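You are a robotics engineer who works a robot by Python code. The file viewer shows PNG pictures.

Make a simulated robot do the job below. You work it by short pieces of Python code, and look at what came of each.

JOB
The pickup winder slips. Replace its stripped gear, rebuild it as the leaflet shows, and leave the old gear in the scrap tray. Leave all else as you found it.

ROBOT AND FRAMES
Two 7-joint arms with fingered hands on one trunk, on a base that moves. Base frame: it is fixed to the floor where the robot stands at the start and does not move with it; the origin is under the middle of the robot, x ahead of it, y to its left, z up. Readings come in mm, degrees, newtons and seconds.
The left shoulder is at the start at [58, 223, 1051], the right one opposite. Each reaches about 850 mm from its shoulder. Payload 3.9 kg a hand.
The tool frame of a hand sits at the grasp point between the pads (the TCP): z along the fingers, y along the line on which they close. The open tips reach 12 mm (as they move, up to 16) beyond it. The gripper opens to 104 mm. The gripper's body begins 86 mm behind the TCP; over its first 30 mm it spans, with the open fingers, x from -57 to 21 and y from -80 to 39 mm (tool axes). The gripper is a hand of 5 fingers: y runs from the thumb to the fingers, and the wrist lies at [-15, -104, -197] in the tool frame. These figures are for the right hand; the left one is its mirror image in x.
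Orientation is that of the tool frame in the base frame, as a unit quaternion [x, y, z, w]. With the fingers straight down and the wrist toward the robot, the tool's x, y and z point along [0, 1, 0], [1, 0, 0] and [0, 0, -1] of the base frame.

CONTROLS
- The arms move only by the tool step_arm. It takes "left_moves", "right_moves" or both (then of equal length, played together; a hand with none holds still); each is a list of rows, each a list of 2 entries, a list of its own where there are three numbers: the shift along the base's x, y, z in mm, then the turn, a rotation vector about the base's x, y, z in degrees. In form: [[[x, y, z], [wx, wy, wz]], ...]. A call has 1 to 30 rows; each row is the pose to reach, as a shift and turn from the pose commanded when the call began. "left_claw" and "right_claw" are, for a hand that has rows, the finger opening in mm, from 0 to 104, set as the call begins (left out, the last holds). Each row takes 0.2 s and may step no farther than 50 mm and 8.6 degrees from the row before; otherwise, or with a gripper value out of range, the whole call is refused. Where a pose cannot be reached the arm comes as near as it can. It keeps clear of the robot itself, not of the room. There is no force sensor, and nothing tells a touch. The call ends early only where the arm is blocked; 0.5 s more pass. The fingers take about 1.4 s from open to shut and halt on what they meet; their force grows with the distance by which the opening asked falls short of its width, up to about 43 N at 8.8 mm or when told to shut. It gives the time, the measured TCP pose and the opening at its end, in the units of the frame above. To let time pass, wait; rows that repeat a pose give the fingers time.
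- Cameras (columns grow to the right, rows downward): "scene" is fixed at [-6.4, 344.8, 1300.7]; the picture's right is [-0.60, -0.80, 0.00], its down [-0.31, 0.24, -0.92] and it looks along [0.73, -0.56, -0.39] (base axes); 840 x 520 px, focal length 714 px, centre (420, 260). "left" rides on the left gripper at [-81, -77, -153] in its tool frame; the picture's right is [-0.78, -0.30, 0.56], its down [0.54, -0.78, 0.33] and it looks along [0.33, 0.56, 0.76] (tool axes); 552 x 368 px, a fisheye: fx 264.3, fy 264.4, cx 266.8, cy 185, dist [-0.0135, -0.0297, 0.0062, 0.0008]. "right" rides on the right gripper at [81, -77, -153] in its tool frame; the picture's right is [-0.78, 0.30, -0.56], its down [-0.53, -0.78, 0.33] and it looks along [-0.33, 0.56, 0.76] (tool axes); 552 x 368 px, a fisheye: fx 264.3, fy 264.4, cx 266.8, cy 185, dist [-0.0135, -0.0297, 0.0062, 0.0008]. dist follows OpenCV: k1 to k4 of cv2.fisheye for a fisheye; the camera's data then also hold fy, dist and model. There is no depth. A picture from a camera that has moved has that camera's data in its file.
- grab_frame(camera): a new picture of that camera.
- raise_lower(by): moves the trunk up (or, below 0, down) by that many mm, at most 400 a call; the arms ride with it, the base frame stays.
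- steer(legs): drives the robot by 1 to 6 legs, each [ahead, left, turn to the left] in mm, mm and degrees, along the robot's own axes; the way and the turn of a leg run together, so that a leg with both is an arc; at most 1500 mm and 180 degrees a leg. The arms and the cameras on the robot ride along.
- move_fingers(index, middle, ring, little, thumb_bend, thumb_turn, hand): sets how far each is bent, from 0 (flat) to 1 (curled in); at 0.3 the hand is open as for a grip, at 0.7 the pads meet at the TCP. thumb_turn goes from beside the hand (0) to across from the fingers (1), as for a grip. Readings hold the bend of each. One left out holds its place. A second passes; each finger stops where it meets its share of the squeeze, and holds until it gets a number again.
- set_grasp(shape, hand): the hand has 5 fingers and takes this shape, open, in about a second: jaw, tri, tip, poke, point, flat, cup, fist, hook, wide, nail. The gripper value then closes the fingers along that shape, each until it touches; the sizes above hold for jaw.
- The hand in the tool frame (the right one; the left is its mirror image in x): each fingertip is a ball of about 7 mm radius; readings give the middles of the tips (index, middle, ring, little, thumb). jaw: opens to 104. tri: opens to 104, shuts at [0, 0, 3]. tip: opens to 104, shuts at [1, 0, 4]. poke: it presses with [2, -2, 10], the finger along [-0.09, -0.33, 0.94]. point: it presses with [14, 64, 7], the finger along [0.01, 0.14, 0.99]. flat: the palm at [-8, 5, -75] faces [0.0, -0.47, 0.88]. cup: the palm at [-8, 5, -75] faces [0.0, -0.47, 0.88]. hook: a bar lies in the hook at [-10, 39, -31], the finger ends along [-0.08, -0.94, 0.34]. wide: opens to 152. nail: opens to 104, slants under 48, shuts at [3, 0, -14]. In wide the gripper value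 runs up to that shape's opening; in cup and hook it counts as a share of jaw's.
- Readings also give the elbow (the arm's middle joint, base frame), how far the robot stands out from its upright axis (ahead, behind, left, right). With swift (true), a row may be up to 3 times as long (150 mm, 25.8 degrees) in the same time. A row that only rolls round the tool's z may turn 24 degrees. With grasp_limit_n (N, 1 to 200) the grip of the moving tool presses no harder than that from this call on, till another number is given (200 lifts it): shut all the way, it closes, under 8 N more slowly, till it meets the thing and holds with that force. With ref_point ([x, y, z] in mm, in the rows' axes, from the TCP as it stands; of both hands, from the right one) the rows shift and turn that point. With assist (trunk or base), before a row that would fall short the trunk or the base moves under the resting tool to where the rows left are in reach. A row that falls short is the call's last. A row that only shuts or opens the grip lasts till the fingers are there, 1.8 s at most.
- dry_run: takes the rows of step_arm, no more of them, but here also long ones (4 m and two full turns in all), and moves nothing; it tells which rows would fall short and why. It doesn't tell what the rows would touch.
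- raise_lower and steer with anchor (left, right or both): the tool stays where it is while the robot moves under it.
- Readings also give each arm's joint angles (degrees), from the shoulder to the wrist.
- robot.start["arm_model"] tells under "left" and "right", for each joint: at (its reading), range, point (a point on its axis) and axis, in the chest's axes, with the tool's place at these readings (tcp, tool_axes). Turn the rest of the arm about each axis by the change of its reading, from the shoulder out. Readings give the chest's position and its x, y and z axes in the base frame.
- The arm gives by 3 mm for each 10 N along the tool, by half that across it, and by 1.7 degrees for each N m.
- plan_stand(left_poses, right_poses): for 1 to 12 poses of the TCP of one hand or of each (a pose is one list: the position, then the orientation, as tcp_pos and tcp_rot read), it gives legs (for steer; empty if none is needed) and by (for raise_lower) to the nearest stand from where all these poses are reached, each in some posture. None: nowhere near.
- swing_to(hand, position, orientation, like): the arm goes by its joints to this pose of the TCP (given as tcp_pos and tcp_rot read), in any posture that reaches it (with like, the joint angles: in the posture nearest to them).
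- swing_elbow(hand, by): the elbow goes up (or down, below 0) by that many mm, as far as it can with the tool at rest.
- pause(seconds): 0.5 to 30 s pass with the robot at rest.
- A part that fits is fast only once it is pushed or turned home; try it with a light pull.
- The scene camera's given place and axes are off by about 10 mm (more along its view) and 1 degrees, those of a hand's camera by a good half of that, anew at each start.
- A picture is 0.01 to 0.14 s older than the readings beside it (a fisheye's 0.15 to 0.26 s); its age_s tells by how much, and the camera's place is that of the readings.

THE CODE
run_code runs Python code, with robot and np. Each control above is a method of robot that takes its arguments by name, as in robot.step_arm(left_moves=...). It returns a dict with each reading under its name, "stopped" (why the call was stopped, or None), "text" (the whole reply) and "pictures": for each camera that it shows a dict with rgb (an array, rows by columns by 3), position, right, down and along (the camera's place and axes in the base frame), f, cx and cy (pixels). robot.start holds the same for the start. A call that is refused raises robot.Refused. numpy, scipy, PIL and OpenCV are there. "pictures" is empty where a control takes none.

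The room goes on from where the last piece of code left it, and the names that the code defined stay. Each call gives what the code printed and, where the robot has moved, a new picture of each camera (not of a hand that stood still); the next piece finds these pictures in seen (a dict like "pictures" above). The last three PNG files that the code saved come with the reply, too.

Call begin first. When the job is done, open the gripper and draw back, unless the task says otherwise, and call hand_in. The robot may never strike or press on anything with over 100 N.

Request:
begin()

```text
The code runs in /workdir/runs/start0.
time_s: 0.0
left_tcp_pos: [584.2, 181.8, 991.3]
left_tcp_rot: [0.707, 0.707, -0.001, 0.0]
left_finger_gap: 103.8
left_shape: jaw
left_bend: [0.3, 0.3, 0.3, 0.3, 0.3, 0.97]
left_fingertips: [[-6.0, 58.3, 3.4], [11.3, 59.4, 4.3], [27.9, 59.8, 0.1], [42.7, 56.9, -19.3], [-0.3, -59.1, 2.1]]
left_joint angles: [77.3, 21.0, -26.7, 98.1, 33.9, -115.3, 31.0]
left_elbow: [350.3, 332.5, 952.1]
right_tcp_pos: [389.9, -196.8, 981.3]
right_tcp_rot: [0.707, 0.708, 0.0, -0.001]
right_finger_gap: 103.8
right_shape: jaw
right_bend: [0.3, 0.3, 0.3, 0.3, 0.3, 0.97]
right_fingertips: [[5.6, 58.1, 3.0], [-11.2, 58.9, 3.5], [-28.4, 59.7, -0.2], [-42.4, 57.2, -19.1], [-0.4, -58.3, 1.6]]
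right_joint angles: [89.7, 52.0, -44.8, 138.7, 75.0, -113.0, 72.5]
right_elbow: [269.2, -474.2, 1027.4]
trunk travel left (down, up): [-175.0, 216.0]
robot x, y, heading: [0.5, 0.2, 0.2]
stands out: [661.0, 423.0, 405.0, 548.0]
chest position: [20.8, -1.0, 1057.9]
chest axes: [[0.9857, 0.0001, -0.1686], [0.0, 1.0, 0.0005], [0.1686, -0.0005, 0.9857]]
at 0 s; pictures: scene, right, left
```

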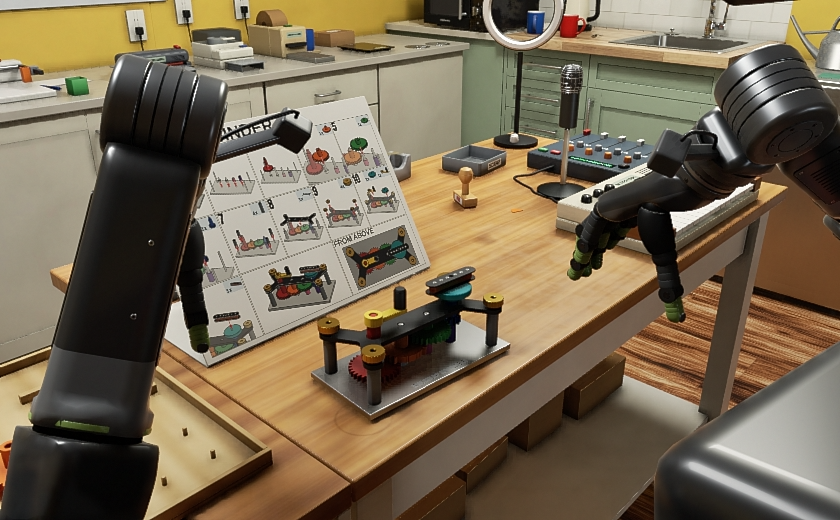

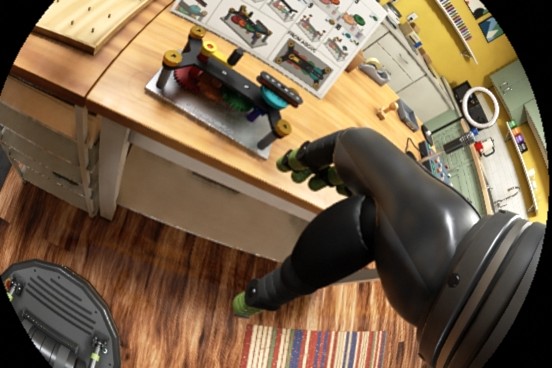

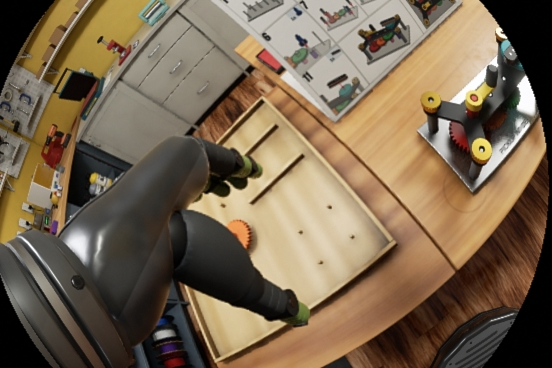

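```python
import numpy as np, cv2, json
from PIL import Image
print(robot.start.keys())
print(robot.start['arm_model'])
for k,v in robot.start['pictures'].items():
    print(k,{a:b for a,b in v.items() if a!='rgb'})
def crop(rgb,box,scale=3,name='c.png'):
    im=Image.fromarray(np.asarray(rgb).astype(np.uint8)).crop(box)
    im=im.resize((int(im.width*scale),int(im.height*scale)),Image.BICUBIC); im.save(name)
P=robot.start['pictures']
crop(P['scene']['rgb'],(160,80,440,370),4,'a.png')
crop(P['scene']['rgb'],(290,250,530,430),5,'b.png')
```

```text
dict_keys(['stopped', 'text', 'time_s', 'left_tcp_pos', 'left_tcp_rot', 'left_finger_gap', 'left_shape', 'left_bend', 'left_fingertips', 'left_joint angles', 'left_elbow', 'right_tcp_pos', 'right_tcp_rot', 'right_finger_gap', 'right_shape', 'right_bend', 'right_fingertips', 'right_joint angles', 'right_elbow', 'trunk travel left (down, up)', 'robot x, y, heading', 'stands out', 'chest position', 'chest axes', 'pictures', 'arm_model'])
{'left': {'at': [77.31, 20.97, -26.71, 98.08, 33.89, -115.28, 31.01], 'range': [[-66.0, 170.0], [-23.0, 147.0], [-147.0, 147.0], [2.0, 144.0], [-164.0, 164.0], [-115.0, 115.0], [-172.0, 172.0]], 'point': [[37.7, 154.1, 0.3], [37.7, 223.6, 0.2], [127.3, 258.7, -19.7], [343.4, 332.4, -49.6], [383.7, 293.2, 31.7], [428.9, 197.5, 208.0], [468.9, 197.5, 170.3]], 'axis': [[-0.0001, -1.0, 0.0005], [0.2176, 0.0005, 0.976], [-0.9114, -0.3576, 0.2034], [0.2141, -0.8345, -0.5078], [-0.2198, 0.4654, -0.8574], [-0.353, -0.8573, -0.3748], [-0.7285, 0.0004, 0.685]], 'slides': [False, False, False, False, False, False, False], 'tcp': [565.2, 182.4, 31.3], 'tool_axes': [[0.0001, 1.0, -0.0006], [0.9855, 0.0, 0.1695], [0.1695, -0.0006, -0.9855]]}, 'right': {'at': [89.65, 52.0, -44.83, 138.69, 74.96, -112.97, 72.5],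 'range': [[-66.0, 170.0], [-23.0, 147.0], [-147.0, 147.0], [2.0, 144.0], [-164.0, 164.0], [-115.0, 115.0], [-172.0, 172.0]], 'point': [[37.7, -153.0, 0.4], [37.7, -222.5, 0.5], [98.2, -300.0, 0.3], [250.5, -472.0, 13.9], [258.0, -390.8, 69.8], [238.7, -210.2, 166.1], [278.7, -210.2, 128.4]], 'axis': [[-0.0001, -1.0, 0.0005], [-0.0039, -0.0005, -1.0], [0.6156, -0.7881, -0.002], [-0.5561, -0.4362, 0.7074], [-0.0938, 0.8787, 0.4681], [0.6532, -0.3005, 0.695], [0.7284, -0.0013, -0.6852]], 'slides': [False, False, False, False, False, False, False], 'tcp': [375.0, -195.5, -10.6], 'tool_axes': [[0.0008, 1.0, -0.0011], [0.9856, -0.0006, 0.1694], [0.1694, -0.0012, -0.9856]]}}
scene {'position': array([  -6.4,  344.8, 1300.7]), 'right': array([-0.6035, -0.7974,  0.    ]), 'down': array([-0.3133,  0.2371, -0.9196]), 'along': array([ 0.7333, -0.555 , -0.3929]), 'f': 714.3, 'cx': 420.0, 'cy': 260.0, 'age_s': 0.072}
right {'position': array([ 313.5, -114.6, 1134.2]), 'right': array([ 0.2962, -0.7762,  0.5565]), 'down': array([-0.778 , -0.5341, -0.3308]), 'along': array([ 0.554 , -0.3349, -0.7621]), 'f': 264.3, 'cx': 266.8, 'cy': 185.0, 'fy': 264.4, 'dist': array([-0.0135, -0.0297,  0.0062,  0.0008]), 'model': 'fisheye', 'age_s': 0.175}
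left {'position': array([ 507.6,   99.9, 1143.3]), 'right': array([-0.2949, -0.7768, -0.5565]), 'down': array([-0.7775,  0.5337, -0.3328]), 'along': array([ 0.5554,  0.3345, -0.7613]), 'f': 264.3, 'cx': 266.8, 'cy': 185.0, 'fy': 264.4, 'dist': array([-0.0135, -0.0297,  0.0062,  0.0008]), 'model': 'fisheye', 'age_s': 0.197}
at 0 s; pictures: a.png, b.png
```

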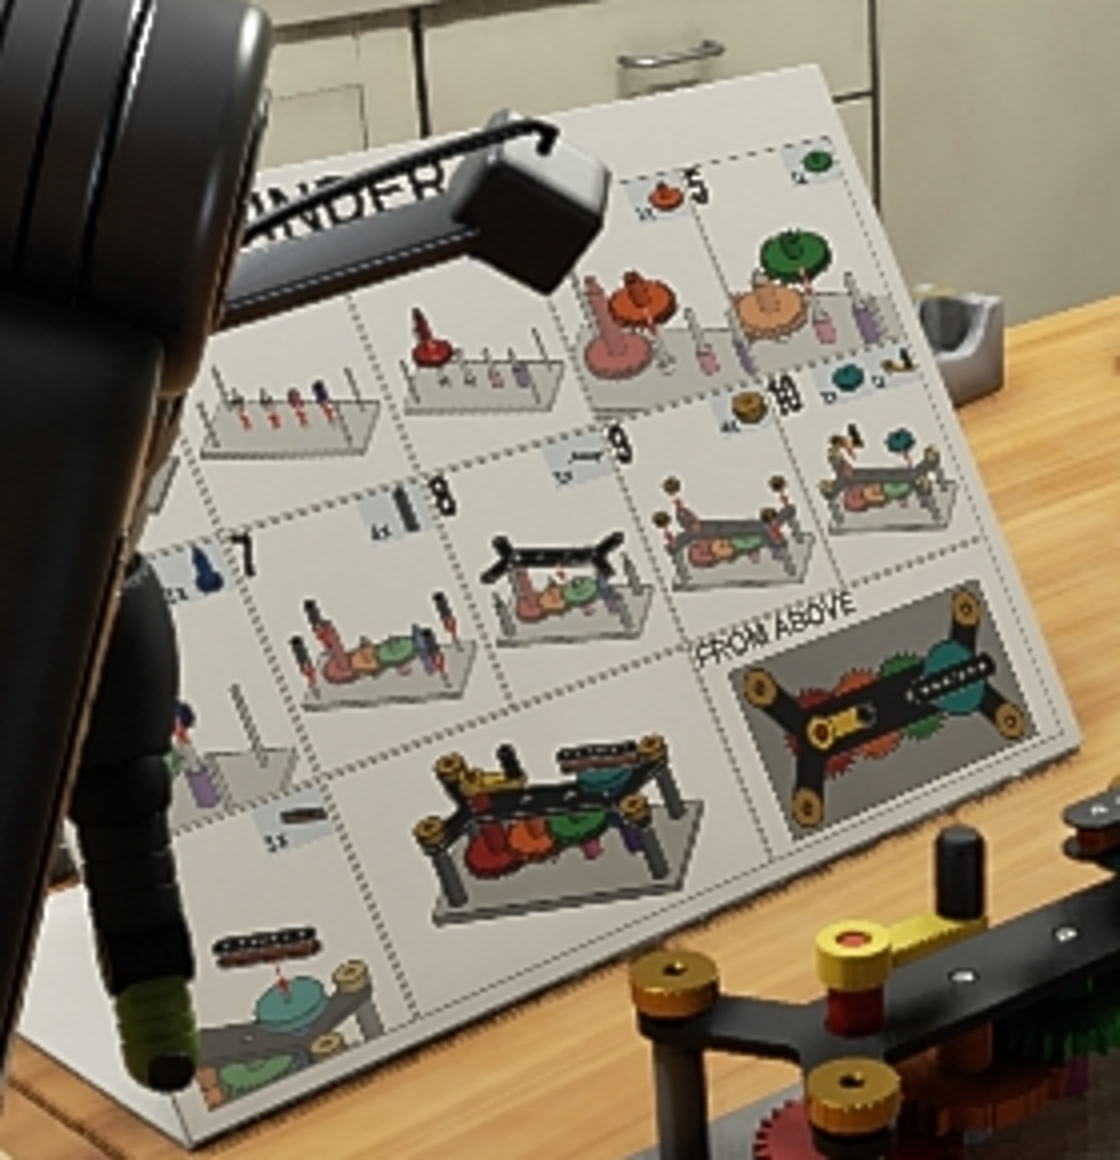

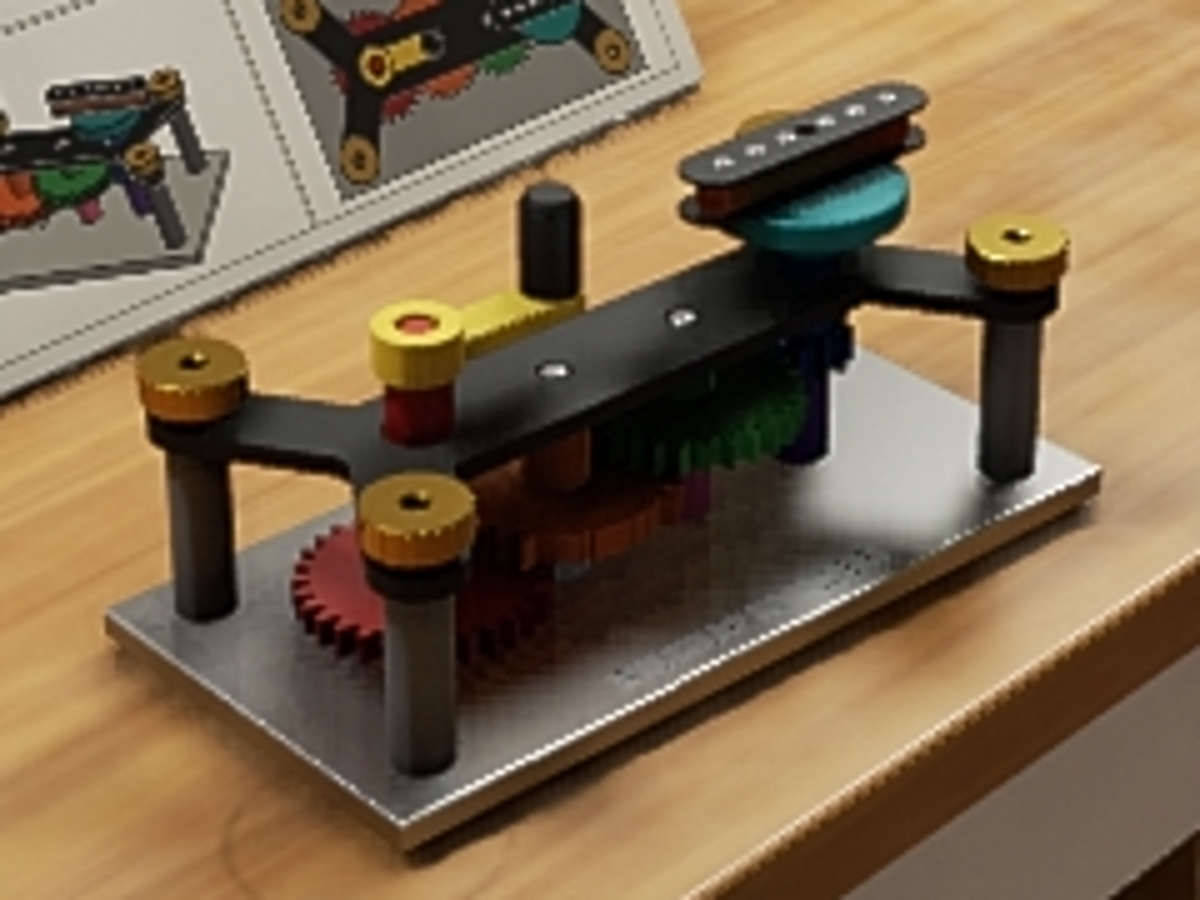

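```python
from scipy.spatial.transform import Rotation as Rot
from scipy.optimize import least_squares
np.set_printoptions(precision=1,suppress=True,linewidth=160)
def camR(c): return np.array([c['right'],c['down'],c['along']],float).T
def ray(c,u,v):
    x=(u-c['cx'])/c['f']; y=(v-c['cy'])/c.get('fy',c['f'])
    if c.get('model')=='fisheye':
        k=c['dist']; td=np.hypot(x,y); t=td
        for _ in range(20):
            t=td/(1+k[0]*t**2+k[1]*t**4+k[2]*t**6+k[3]*t**8)
        d=np.array([x/td*np.sin(t),y/td*np.sin(t),np.cos(t)]) if td>1e-9 else np.array([0,0,1.])
    else: d=np.array([x,y,1.])
    d=camR(c)@d
    return d/np.linalg.norm(d)
def proj(c,p):
    p=np.atleast_2d(np.asarray(p,float)); q=(p-c['position'])@camR(c)
    if c.get('model')=='fisheye':
        k=c['dist']; r=np.hypot(q[:,0],q[:,1]); t=np.arctan2(r,q[:,2])
        td=t*(1+k[0]*t**2+k[1]*t**4+k[2]*t**6+k[3]*t**8); s=td/np.maximum(r,1e-9)
        out=np.c_[c['cx']+c['f']*q[:,0]*s,c['cy']+c['fy']*q[:,1]*s]
    else: out=np.c_[c['cx']+c['f']*q[:,0]/q[:,2],c['cy']+c['f']*q[:,1]/q[:,2]]
    return out[0] if len(out)==1 else out
def onz(c,u,v,z):
    d=ray(c,u,v); o=np.array(c['position']); return o+d*(z-o[2])/d[2]
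def tri(obs):
    A=np.zeros((3,3));b=np.zeros(3)
    for c,u,v in obs:
        d=ray(c,u,v);M=np.eye(3)-np.outer(d,d);A+=M;b+=M@np.array(c['position'])
    p=np.linalg.solve(A,b)
    return p,[np.round(proj(c,p)-[u,v],1) for c,u,v in obs]
S,Rr,L=P['scene'],P['right'],P['left']
print(tri([(S,373,351),(Rr,172,57),(L,481,150)]))
print(tri([(S,328,323),(Rr,197,32),(L,431,100)]))
print(tri([(S,493,298),(Rr,284,127)]))
print(tri([(S,371,415),(Rr,145,89),(L,473,191)]))
print(tri([(S,510,344),(Rr,266,157)]))
print(tri([(S,271,449),(L,396,242)]))
print(tri([(S,207,365),(L,335,121)]))
print(tri([(S,429,267),(Rr,321,98)]))
crop(L['rgb'],(150,60,450,368),3.5,'a.png')
crop(Rr['rgb'],(130,0,430,200),4,'b.png')
```

```text
(array([578.3, -26.5, 889.9]), [array([-3.9,  4.5]), array([ 0.1, -1.7]), array([ 5. , -3.3])])
(array([660.5, -18.9, 890.9]), [array([-2.3,  5.5]), array([ 0.7, -2.6]), array([ 3.9, -3.1])])
(array([ 571.9, -206.6,  909.9]), [array([0.3, 0.4]), array([ 0.2, -0.4])])
(array([561.9, -12. , 821.4]), [array([-3. ,  3.4]), array([ 0.3, -1.6]), array([ 3.8, -1.6])])
(array([ 558.8, -223.2,  848.2]), [array([-2. , -1.9]), array([-0.7,  2.2])])
(array([562.3, 108.4, 835.7]), [array([-2.2, -0. ]), array([ 1.9, -0.1])])
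(array([758. ,  96. , 835.3]), [array([-0., -0.]), array([0.1, 0. ])])
(array([ 807.3, -290.2,  844.9]), [array([0.7, 1.6]), array([ 0.7, -1. ])])
at 0 s; pictures: a.png, b.png
```

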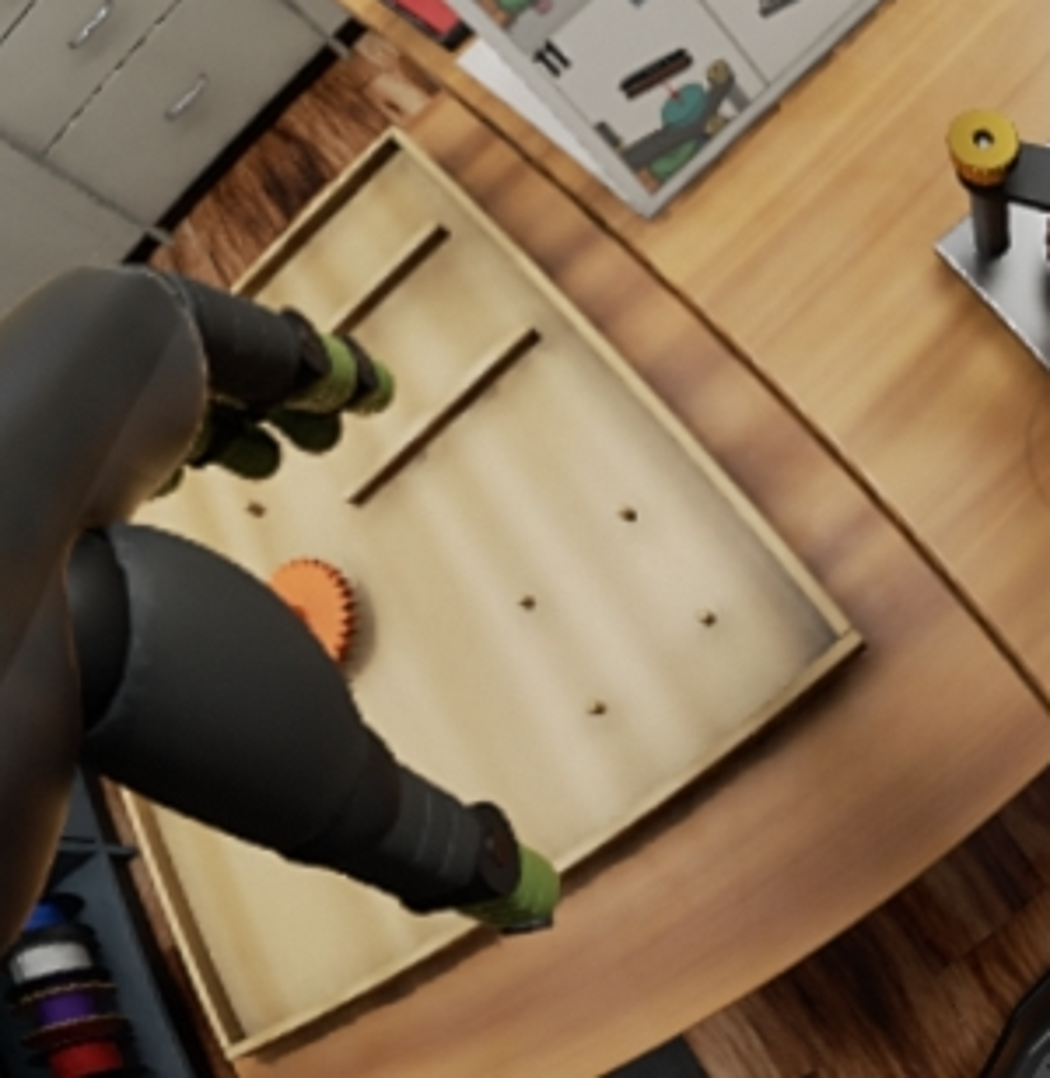

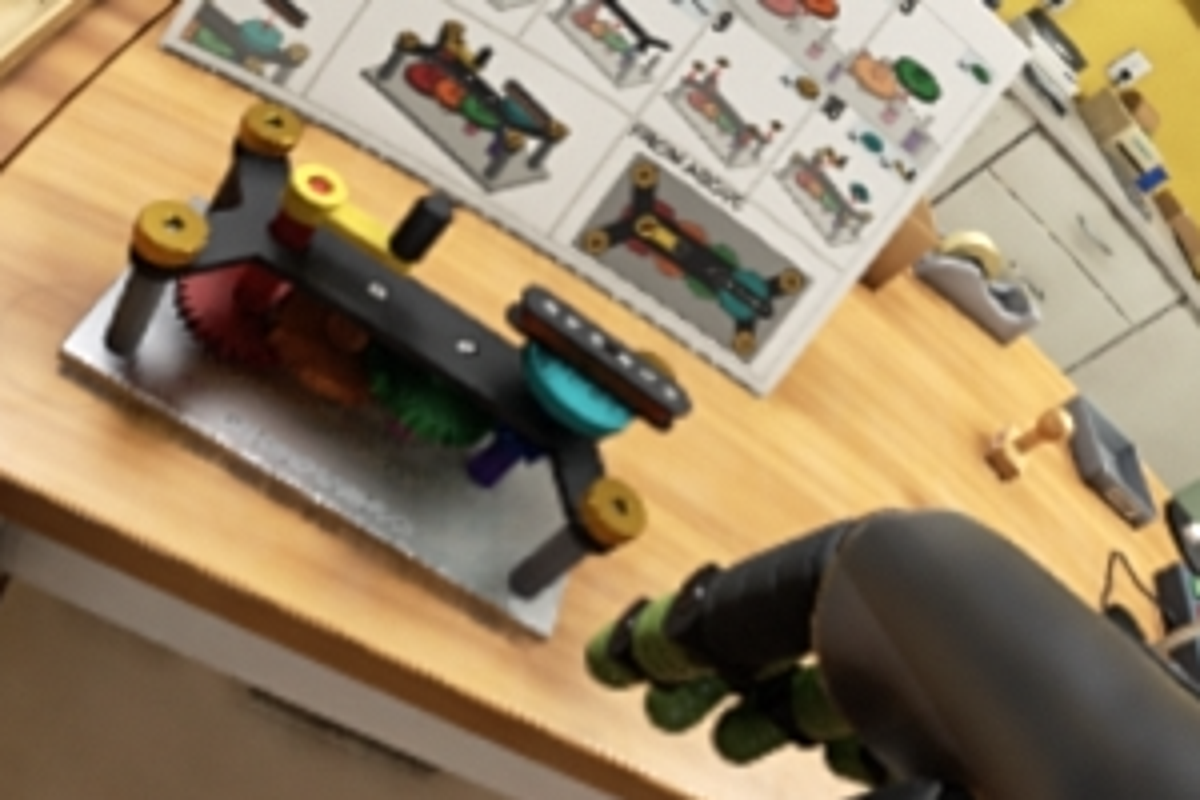

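```python
import time, pickle
R0=np.array([[0,1,0],[1,0,0],[0,0,-1.]]).T
def Rz(a): return Rot.from_euler('z',a,degrees=True).as_matrix()
def Ry(a): return Rot.from_euler('y',a,degrees=True).as_matrix()
def Rx(a): return Rot.from_euler('x',a,degrees=True).as_matrix()
def Q(R): return list(Rot.from_matrix(R).as_quat())
ST={'r':robot.start}
def meas(h,r=None):
    r=r or ST['r']; return np.array(r[h+'_tcp_pos'],float),Rot.from_quat(r[h+'_tcp_rot']).as_matrix()
CMD={h:meas(h) for h in('left','right')}
def upd(r):
    if 'left_tcp_pos' in r: ST['r']=r
    if r.get('stopped'): print('STOPPED:',r['stopped'])
    return r
def sync(h=None):
    for k in ([h] if h else ['left','right']): CMD[k]=meas(k)
def rows_to(h,p,R,step=30,astep=6,start=None):
    p0,Ra=CMD[h]; ps,Rs=start or CMD[h]
    dp=np.array(p,float)-ps; w=Rot.from_matrix(R@Rs.T).as_rotvec()
    n=max(1,int(np.ceil(np.linalg.norm(dp)/step-1e-6)),int(np.ceil(np.degrees(np.linalg.norm(w))/astep-1e-6)))
    out=[]
    for i in range(1,n+1):
        pi=ps+dp*i/n; Ri=Rot.from_rotvec(w*i/n).as_matrix()@Rs
        out.append([list(map(float,pi-p0)),list(map(float,np.degrees(Rot.from_matrix(Ri@Ra.T).as_rotvec())))])
    return out
def show(h,r=None):
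    r=r or ST['r']; p,R=meas(h,r); pc,Rc=CMD[h]
    print(h,'tcp',p,'err',p-pc,'rot err',np.degrees(Rot.from_matrix(R@Rc.T).as_rotvec()),'gap',r[h+'_finger_gap'],'J',np.round(r[h+'_joint angles']).astype(int))
def move(h,p=None,R=None,claw=None,step=30,astep=6,hold=0,quiet=False,**kw):
    p=CMD[h][0] if p is None else np.array(p,float); R=CMD[h][1] if R is None else R
    while True:
        rows=rows_to(h,p,R,step,astep); rows+= [rows[-1]]*hold
        part=rows[:30]; a={h+'_moves':part}
        if claw is not None: a[h+'_claw']=claw
        r=upd(robot.step_arm(**a,**kw))
        CMD[h]=(CMD[h][0]+np.array(part[-1][0]),Rot.from_rotvec(np.radians(part[-1][1])).as_matrix()@CMD[h][1])
        if r.get('stopped'):
            show(h); print(r['text'][:600]); sync(h); raise RuntimeError('stopped')
        if len(rows)<=30: break
    if not quiet: show(h)
    return r
def dry(h,p,R):
    r=robot.dry_run(**{h+'_moves':rows_to(h,p,R,200,40)}); print(r['text'][:500]); return r
LOG=[]
def snap(cam,tag=''):
    r=robot.grab_frame(camera=cam); c=dict(r['pictures'][cam]); c['cam']=cam; c['tag']=tag
    if 'left_tcp_pos' in r: ST['r']=r
    if cam!='scene':
        c['tp'],c['tR']=meas(cam); c['tips']=np.array(ST['r'][cam+'_fingertips'])
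    c['id']=len(LOG); LOG.append(c); return c
r=robot.grab_frame(camera='left'); print(r.keys()); print(r['text'])
dry('left',[560,380,1000],R0)
dry('right',[620,-150,1000],R0)
dry('right',[620,-30,900],R0)
dry('right',[620,-30,900],Rz(60)@R0)
dry('right',[620,-30,900],Rz(-60)@R0)
print(onz(S,474,160,830))
```

```text
dict_keys(['stopped', 'text', 'taken', 'pictures'])
taken
every row is in reach
left fingertips at the last pose, as now bent (base frame): [[618.0, 374.0, 998.0], [619.0, 391.0, 997.0], [620.0, 408.0, 1001.0], [617.0, 423.0, 1020.0], [501.0, 380.0, 998.0]]
every row is in reach
right fingertips at the last pose, as now bent (base frame): [[677.0, -143.0, 998.0], [678.0, -160.0, 997.0], [678.0, -177.0, 1001.0], [676.0, -192.0, 1020.0], [560.0, -149.0, 999.0]]
every row is in reach
right fingertips at the last pose, as now bent (base frame): [[677.0, -23.0, 898.0], [678.0, -40.0, 897.0], [678.0, -57.0, 901.0], [676.0, -72.0, 920.0], [560.0, -29.0, 899.0]]
every row is in reach
right fingertips at the last pose, as now bent (base frame): [[643.0, 24.0, 898.0], [659.0, 16.0, 897.0], [673.0, 8.0, 901.0], [685.0, -1.0, 920.0], [590.0, -80.0, 899.0]]
every row is in reach
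right fingertips at the last pose, as now bent (base frame): [[654.0, -76.0, 898.0], [639.0, -86.0, 897.0], [625.0, -94.0, 901.0], [611.0, -100.0, 920.0], [590.0, 22.0, 899.0]]
[1297.1 -810.7  830. ]
at 0 s; pictures: scene
```

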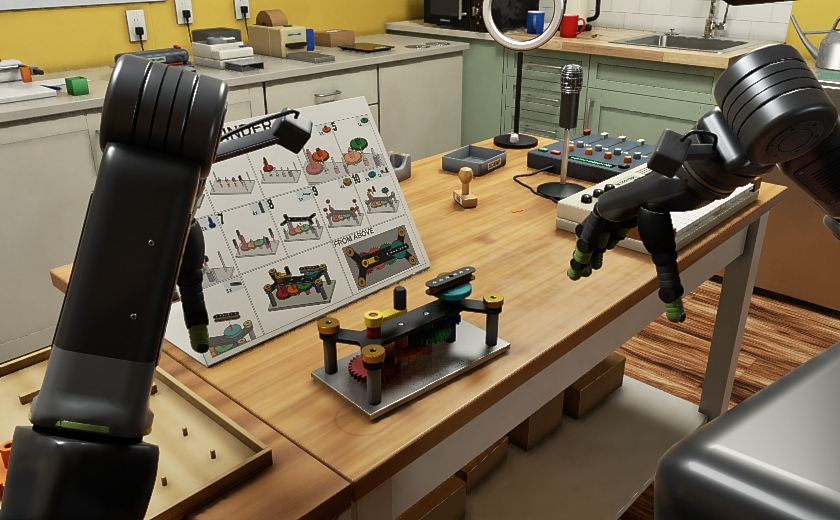

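```python
move('left',[560,400,1010],R0)
c=snap('left','tray'); s=snap('scene')
crop(s['rgb'],(110,85,440,375),4,'a.png')
```

```text
left tcp [ 558.4  400.  1011.1] err [-1.6  0.   1.1] rot err [-0.1  0.1  0. ] gap 103.8 J [  79   55  -27   92   61 -100   17]
at 3 s; pictures: scene, left, a.png
```

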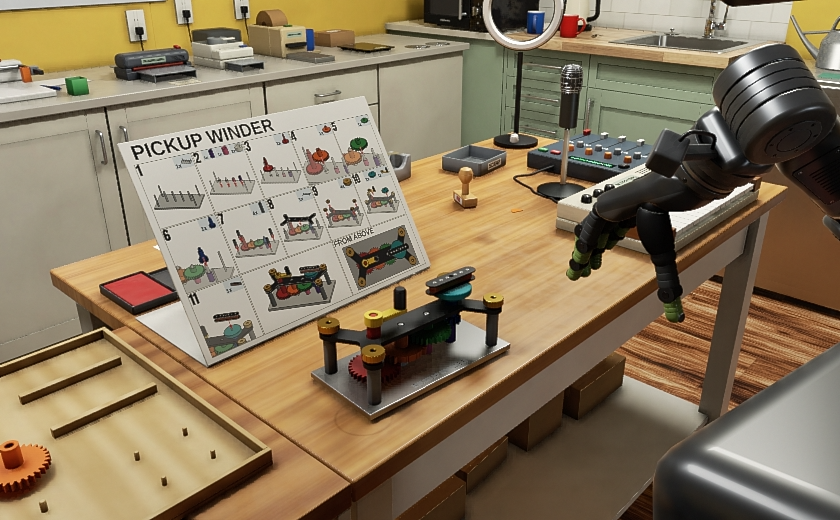

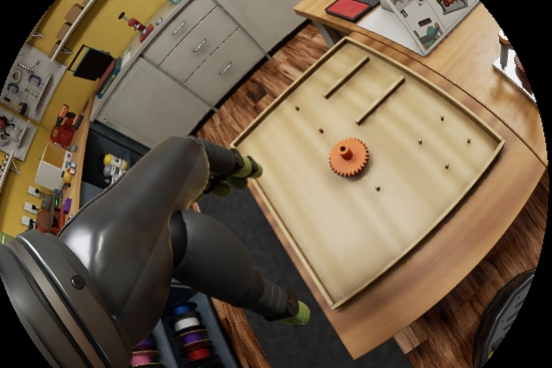

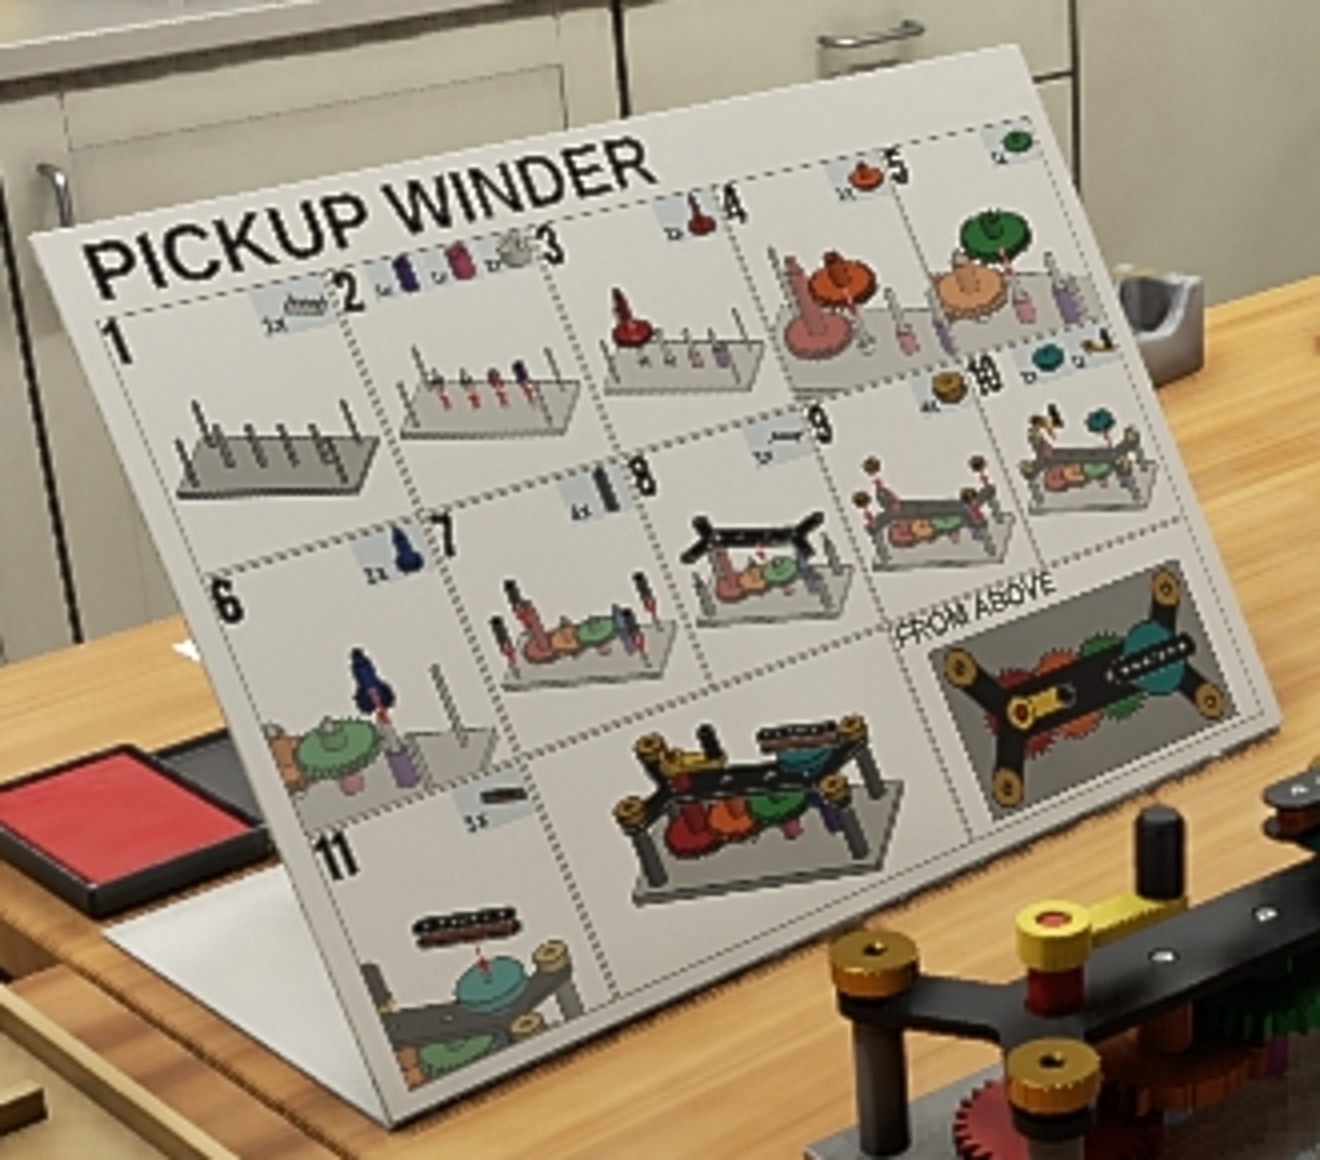

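```python
def undist(c,target=None,f=700,size=(900,700),up=(0,0,1),center=None):
    # virtual pinhole view from the camera's place toward target
    o=np.array(c['position'],float)
    a=(np.array(target,float)-o) if target is not None else ray(c,*center)
    a/=np.linalg.norm(a); rt=np.cross(a,up); rt/=np.linalg.norm(rt); dn=np.cross(a,rt)
    W,H=size; u,v=np.meshgrid(np.arange(W),np.arange(H))
    d=a+rt*((u-W/2)/f)[...,None]+dn*((v-H/2)/f)[...,None]
    m=proj(c,o+d.reshape(-1,3)*100).reshape(H,W,2).astype(np.float32)
    im=cv2.remap(np.asarray(c['rgb']).astype(np.uint8),m[...,0],m[...,1],cv2.INTER_CUBIC)
    return dict(rgb=im,position=o,right=rt,down=dn,along=a,f=f,cx=W/2,cy=H/2)
def save(v,name): Image.fromarray(np.asarray(v['rgb'] if isinstance(v,dict) else v).astype(np.uint8)).save(name)
move('right',[450,-200,1030],R0)
c=snap('right','w0')
move('right',[600,-200,1020],R0)
c=snap('right','w1')
save(undist(c,[620,-115,870],f=900,size=(1000,750),up=(1,0,0)),'a.png')
Rv=Ry(-20)@Rz(30)@R0
move('right',[740,-190,1020],Rv)
c=snap('right','leaf')
save(undist(c,[850,-150,930],f=700,size=(1200,900)),'b.png')
```

```text
right tcp [ 450.7 -198.2 1031.2] err [0.7 1.8 1.2] rot err [0.1 0.1 0.1] gap 103.8 J [ 106   52  -59  123   78 -105   64]
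right tcp [ 600.2 -198.5 1021.8] err [0.2 1.5 1.8] rot err [-0.1  0.1  0.1] gap 103.8 J [105  40 -66  92  66 -92  46]
right tcp [ 739.2 -190.4 1019.9] err [-0.8 -0.4 -0.1] rot err [-0.4 -0.1 -0. ] gap 103.8 J [ 99  32 -64  66  69 -59  -2]
at 9 s; pictures: scene, right, a.png, b.png
```

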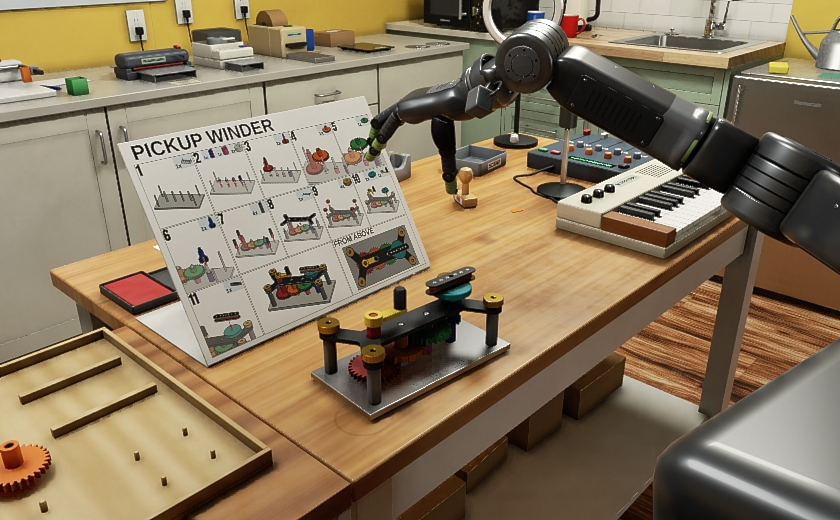

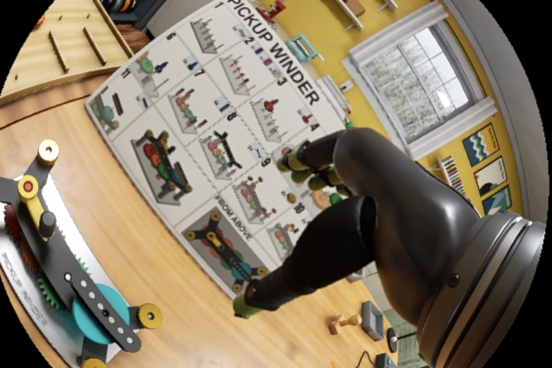

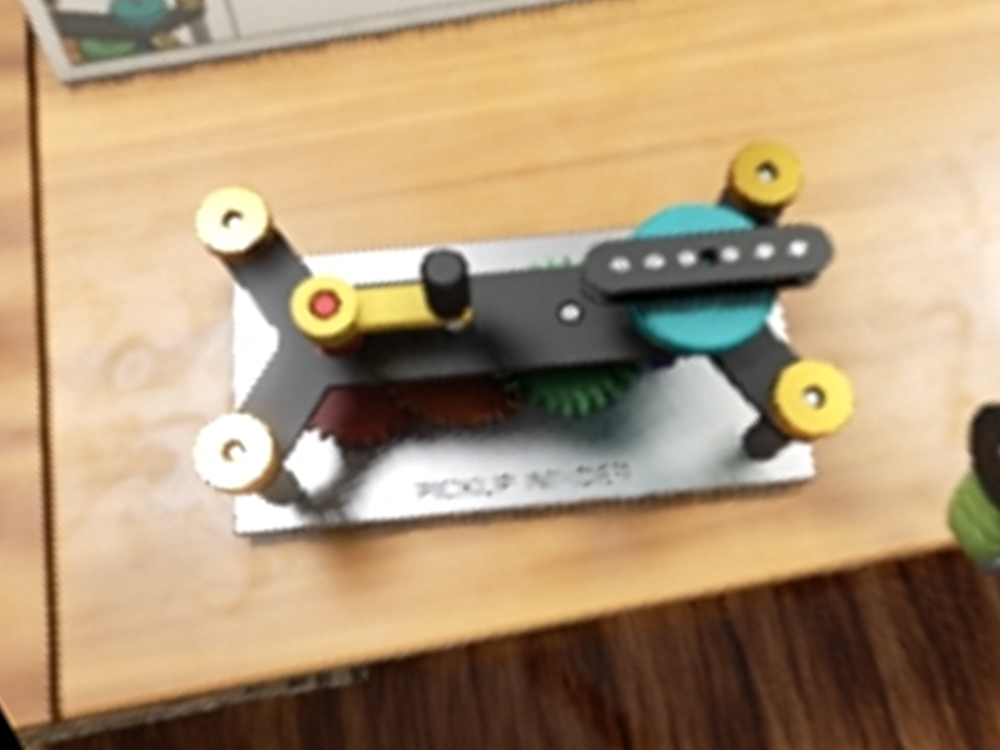

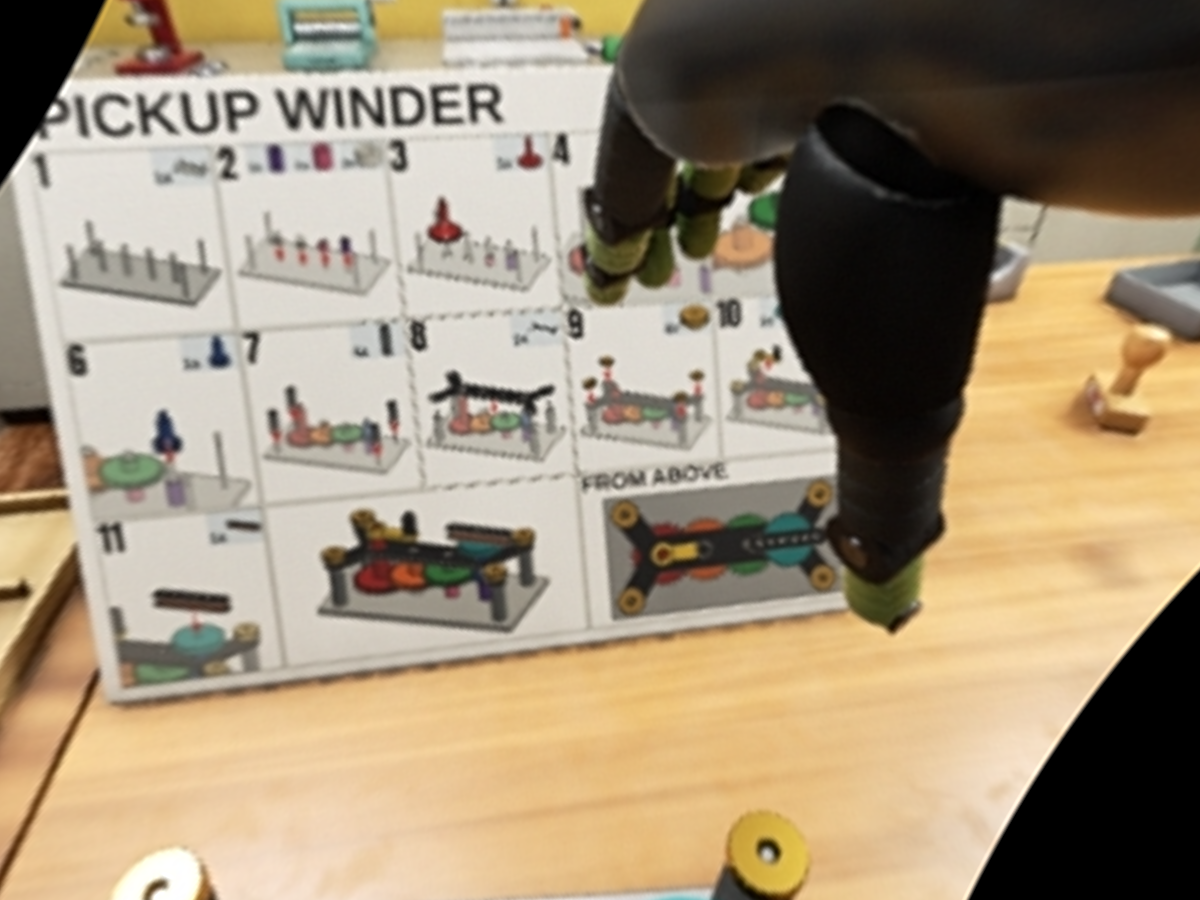

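```python
poses=[([620,-230,1010],Rz(25)@R0),([560,-200,990],Rz(40)@R0),([520,-130,990],Rz(15)@R0),([560,-100,1000],Rz(-15)@R0),
([600,-120,1000],Rz(-35)@R0),([600,-240,1000],Rx(15)@R0),([620,-60,1010],Rx(-15)@R0),([640,-150,1010],Ry(-20)@R0),([560,-170,985],R0)]
for p,R in poses:
    move('right',p,R); c=snap('right','cal')
for c in LOG:
    if c['cam']=='right':
        print(c['id'],np.round(c['tR'].T@(c['position']-c['tp']),2),np.round(c['tR'].T@c['along'],4).tolist())
ims=[np.asarray(c['rgb']) for c in LOG[-9:]]
save(np.vstack([np.hstack(ims[i:i+3]) for i in (0,3,6)]),'a.png')
```

```text
right tcp [ 618.6 -228.  1011.7] err [-1.4  2.   1.7] rot err [ 0.3 -0.   0. ] gap 103.8 J [102  44 -63  83  80 -82  12]
right tcp [ 558.2 -199.8  991.7] err [-1.8  0.2  1.7] rot err [-0.1 -0.2 -0.1] gap 103.8 J [ 97  49 -60  96  86 -81   6]
right tcp [ 518.9 -129.3  991.7] err [-1.1  0.7  1.7] rot err [-0.3  0.  -0.5] gap 103.8 J [102  42 -66 111  71 -90  51]
right tcp [ 559.   -98.2 1000.4] err [-1.   1.8  0.4] rot err [-0.1  0.2  0. ] gap 103.8 J [ 109   27  -74   98   63 -104   78]
right tcp [ 601.2 -119.4 1001.1] err [1.2 0.6 1.1] rot err [-0.3  0.3  0. ] gap 103.8 J [ 116   22  -86   84   66 -104   90]
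right tcp [ 598.5 -241.2 1000.6] err [-1.5 -1.2  0.6] rot err [-0.3 -0.2 -0.3] gap 103.8 J [106  54 -74  93  80 -74  46]
right tcp [ 617.6  -59.4 1011.6] err [-2.4  0.6  1.6] rot err [-0.2 -0.1  0.1] gap 103.8 J [117  14 -87  76  66 -94  54]
right tcp [ 638.5 -148.  1011.9] err [-1.5  2.   1.9] rot err [-0.2  0.  -0.1] gap 103.8 J [111  40 -86 101  50 -73  65]
right tcp [ 558.3 -169.2  985.2] err [-1.7  0.8  0.2] rot err [-0.2 -0.  -0.2] gap 103.8 J [113  44 -84 104  71 -84  60]
2 [  80.   -77.6 -152.4] [-0.3368, 0.5541, 0.7612]
3 [  79.9  -76.8 -153.8] [-0.3346, 0.5549, 0.7617]
4 [  79.9  -75.  -155.6] [-0.3346, 0.5563, 0.7606]
5 [  80.   -76.3 -152.8] [-0.3342, 0.5584, 0.7593]
6 [  82.2  -75.6 -153.1] [-0.3359, 0.5563, 0.7601]
7 [  79.7  -77.1 -153.6] [-0.3341, 0.5585, 0.7593]
8 [  80.8  -76.4 -153.8] [-0.3352, 0.5542, 0.762]
9 [  81.   -76.6 -152.7] [-0.3334, 0.5554, 0.7618]
10 [  84.2  -76.9 -153.7] [-0.3351, 0.5546, 0.7616]
11 [  81.7  -76.2 -153.7] [-0.3343, 0.5562, 0.7608]
12 [  80.4  -75.3 -151.9] [-0.3351, 0.555, 0.7614]
13 [  81.   -77.2 -154.4] [-0.3321, 0.5558, 0.762]
at 24 s; pictures: scene, right, a.png
```

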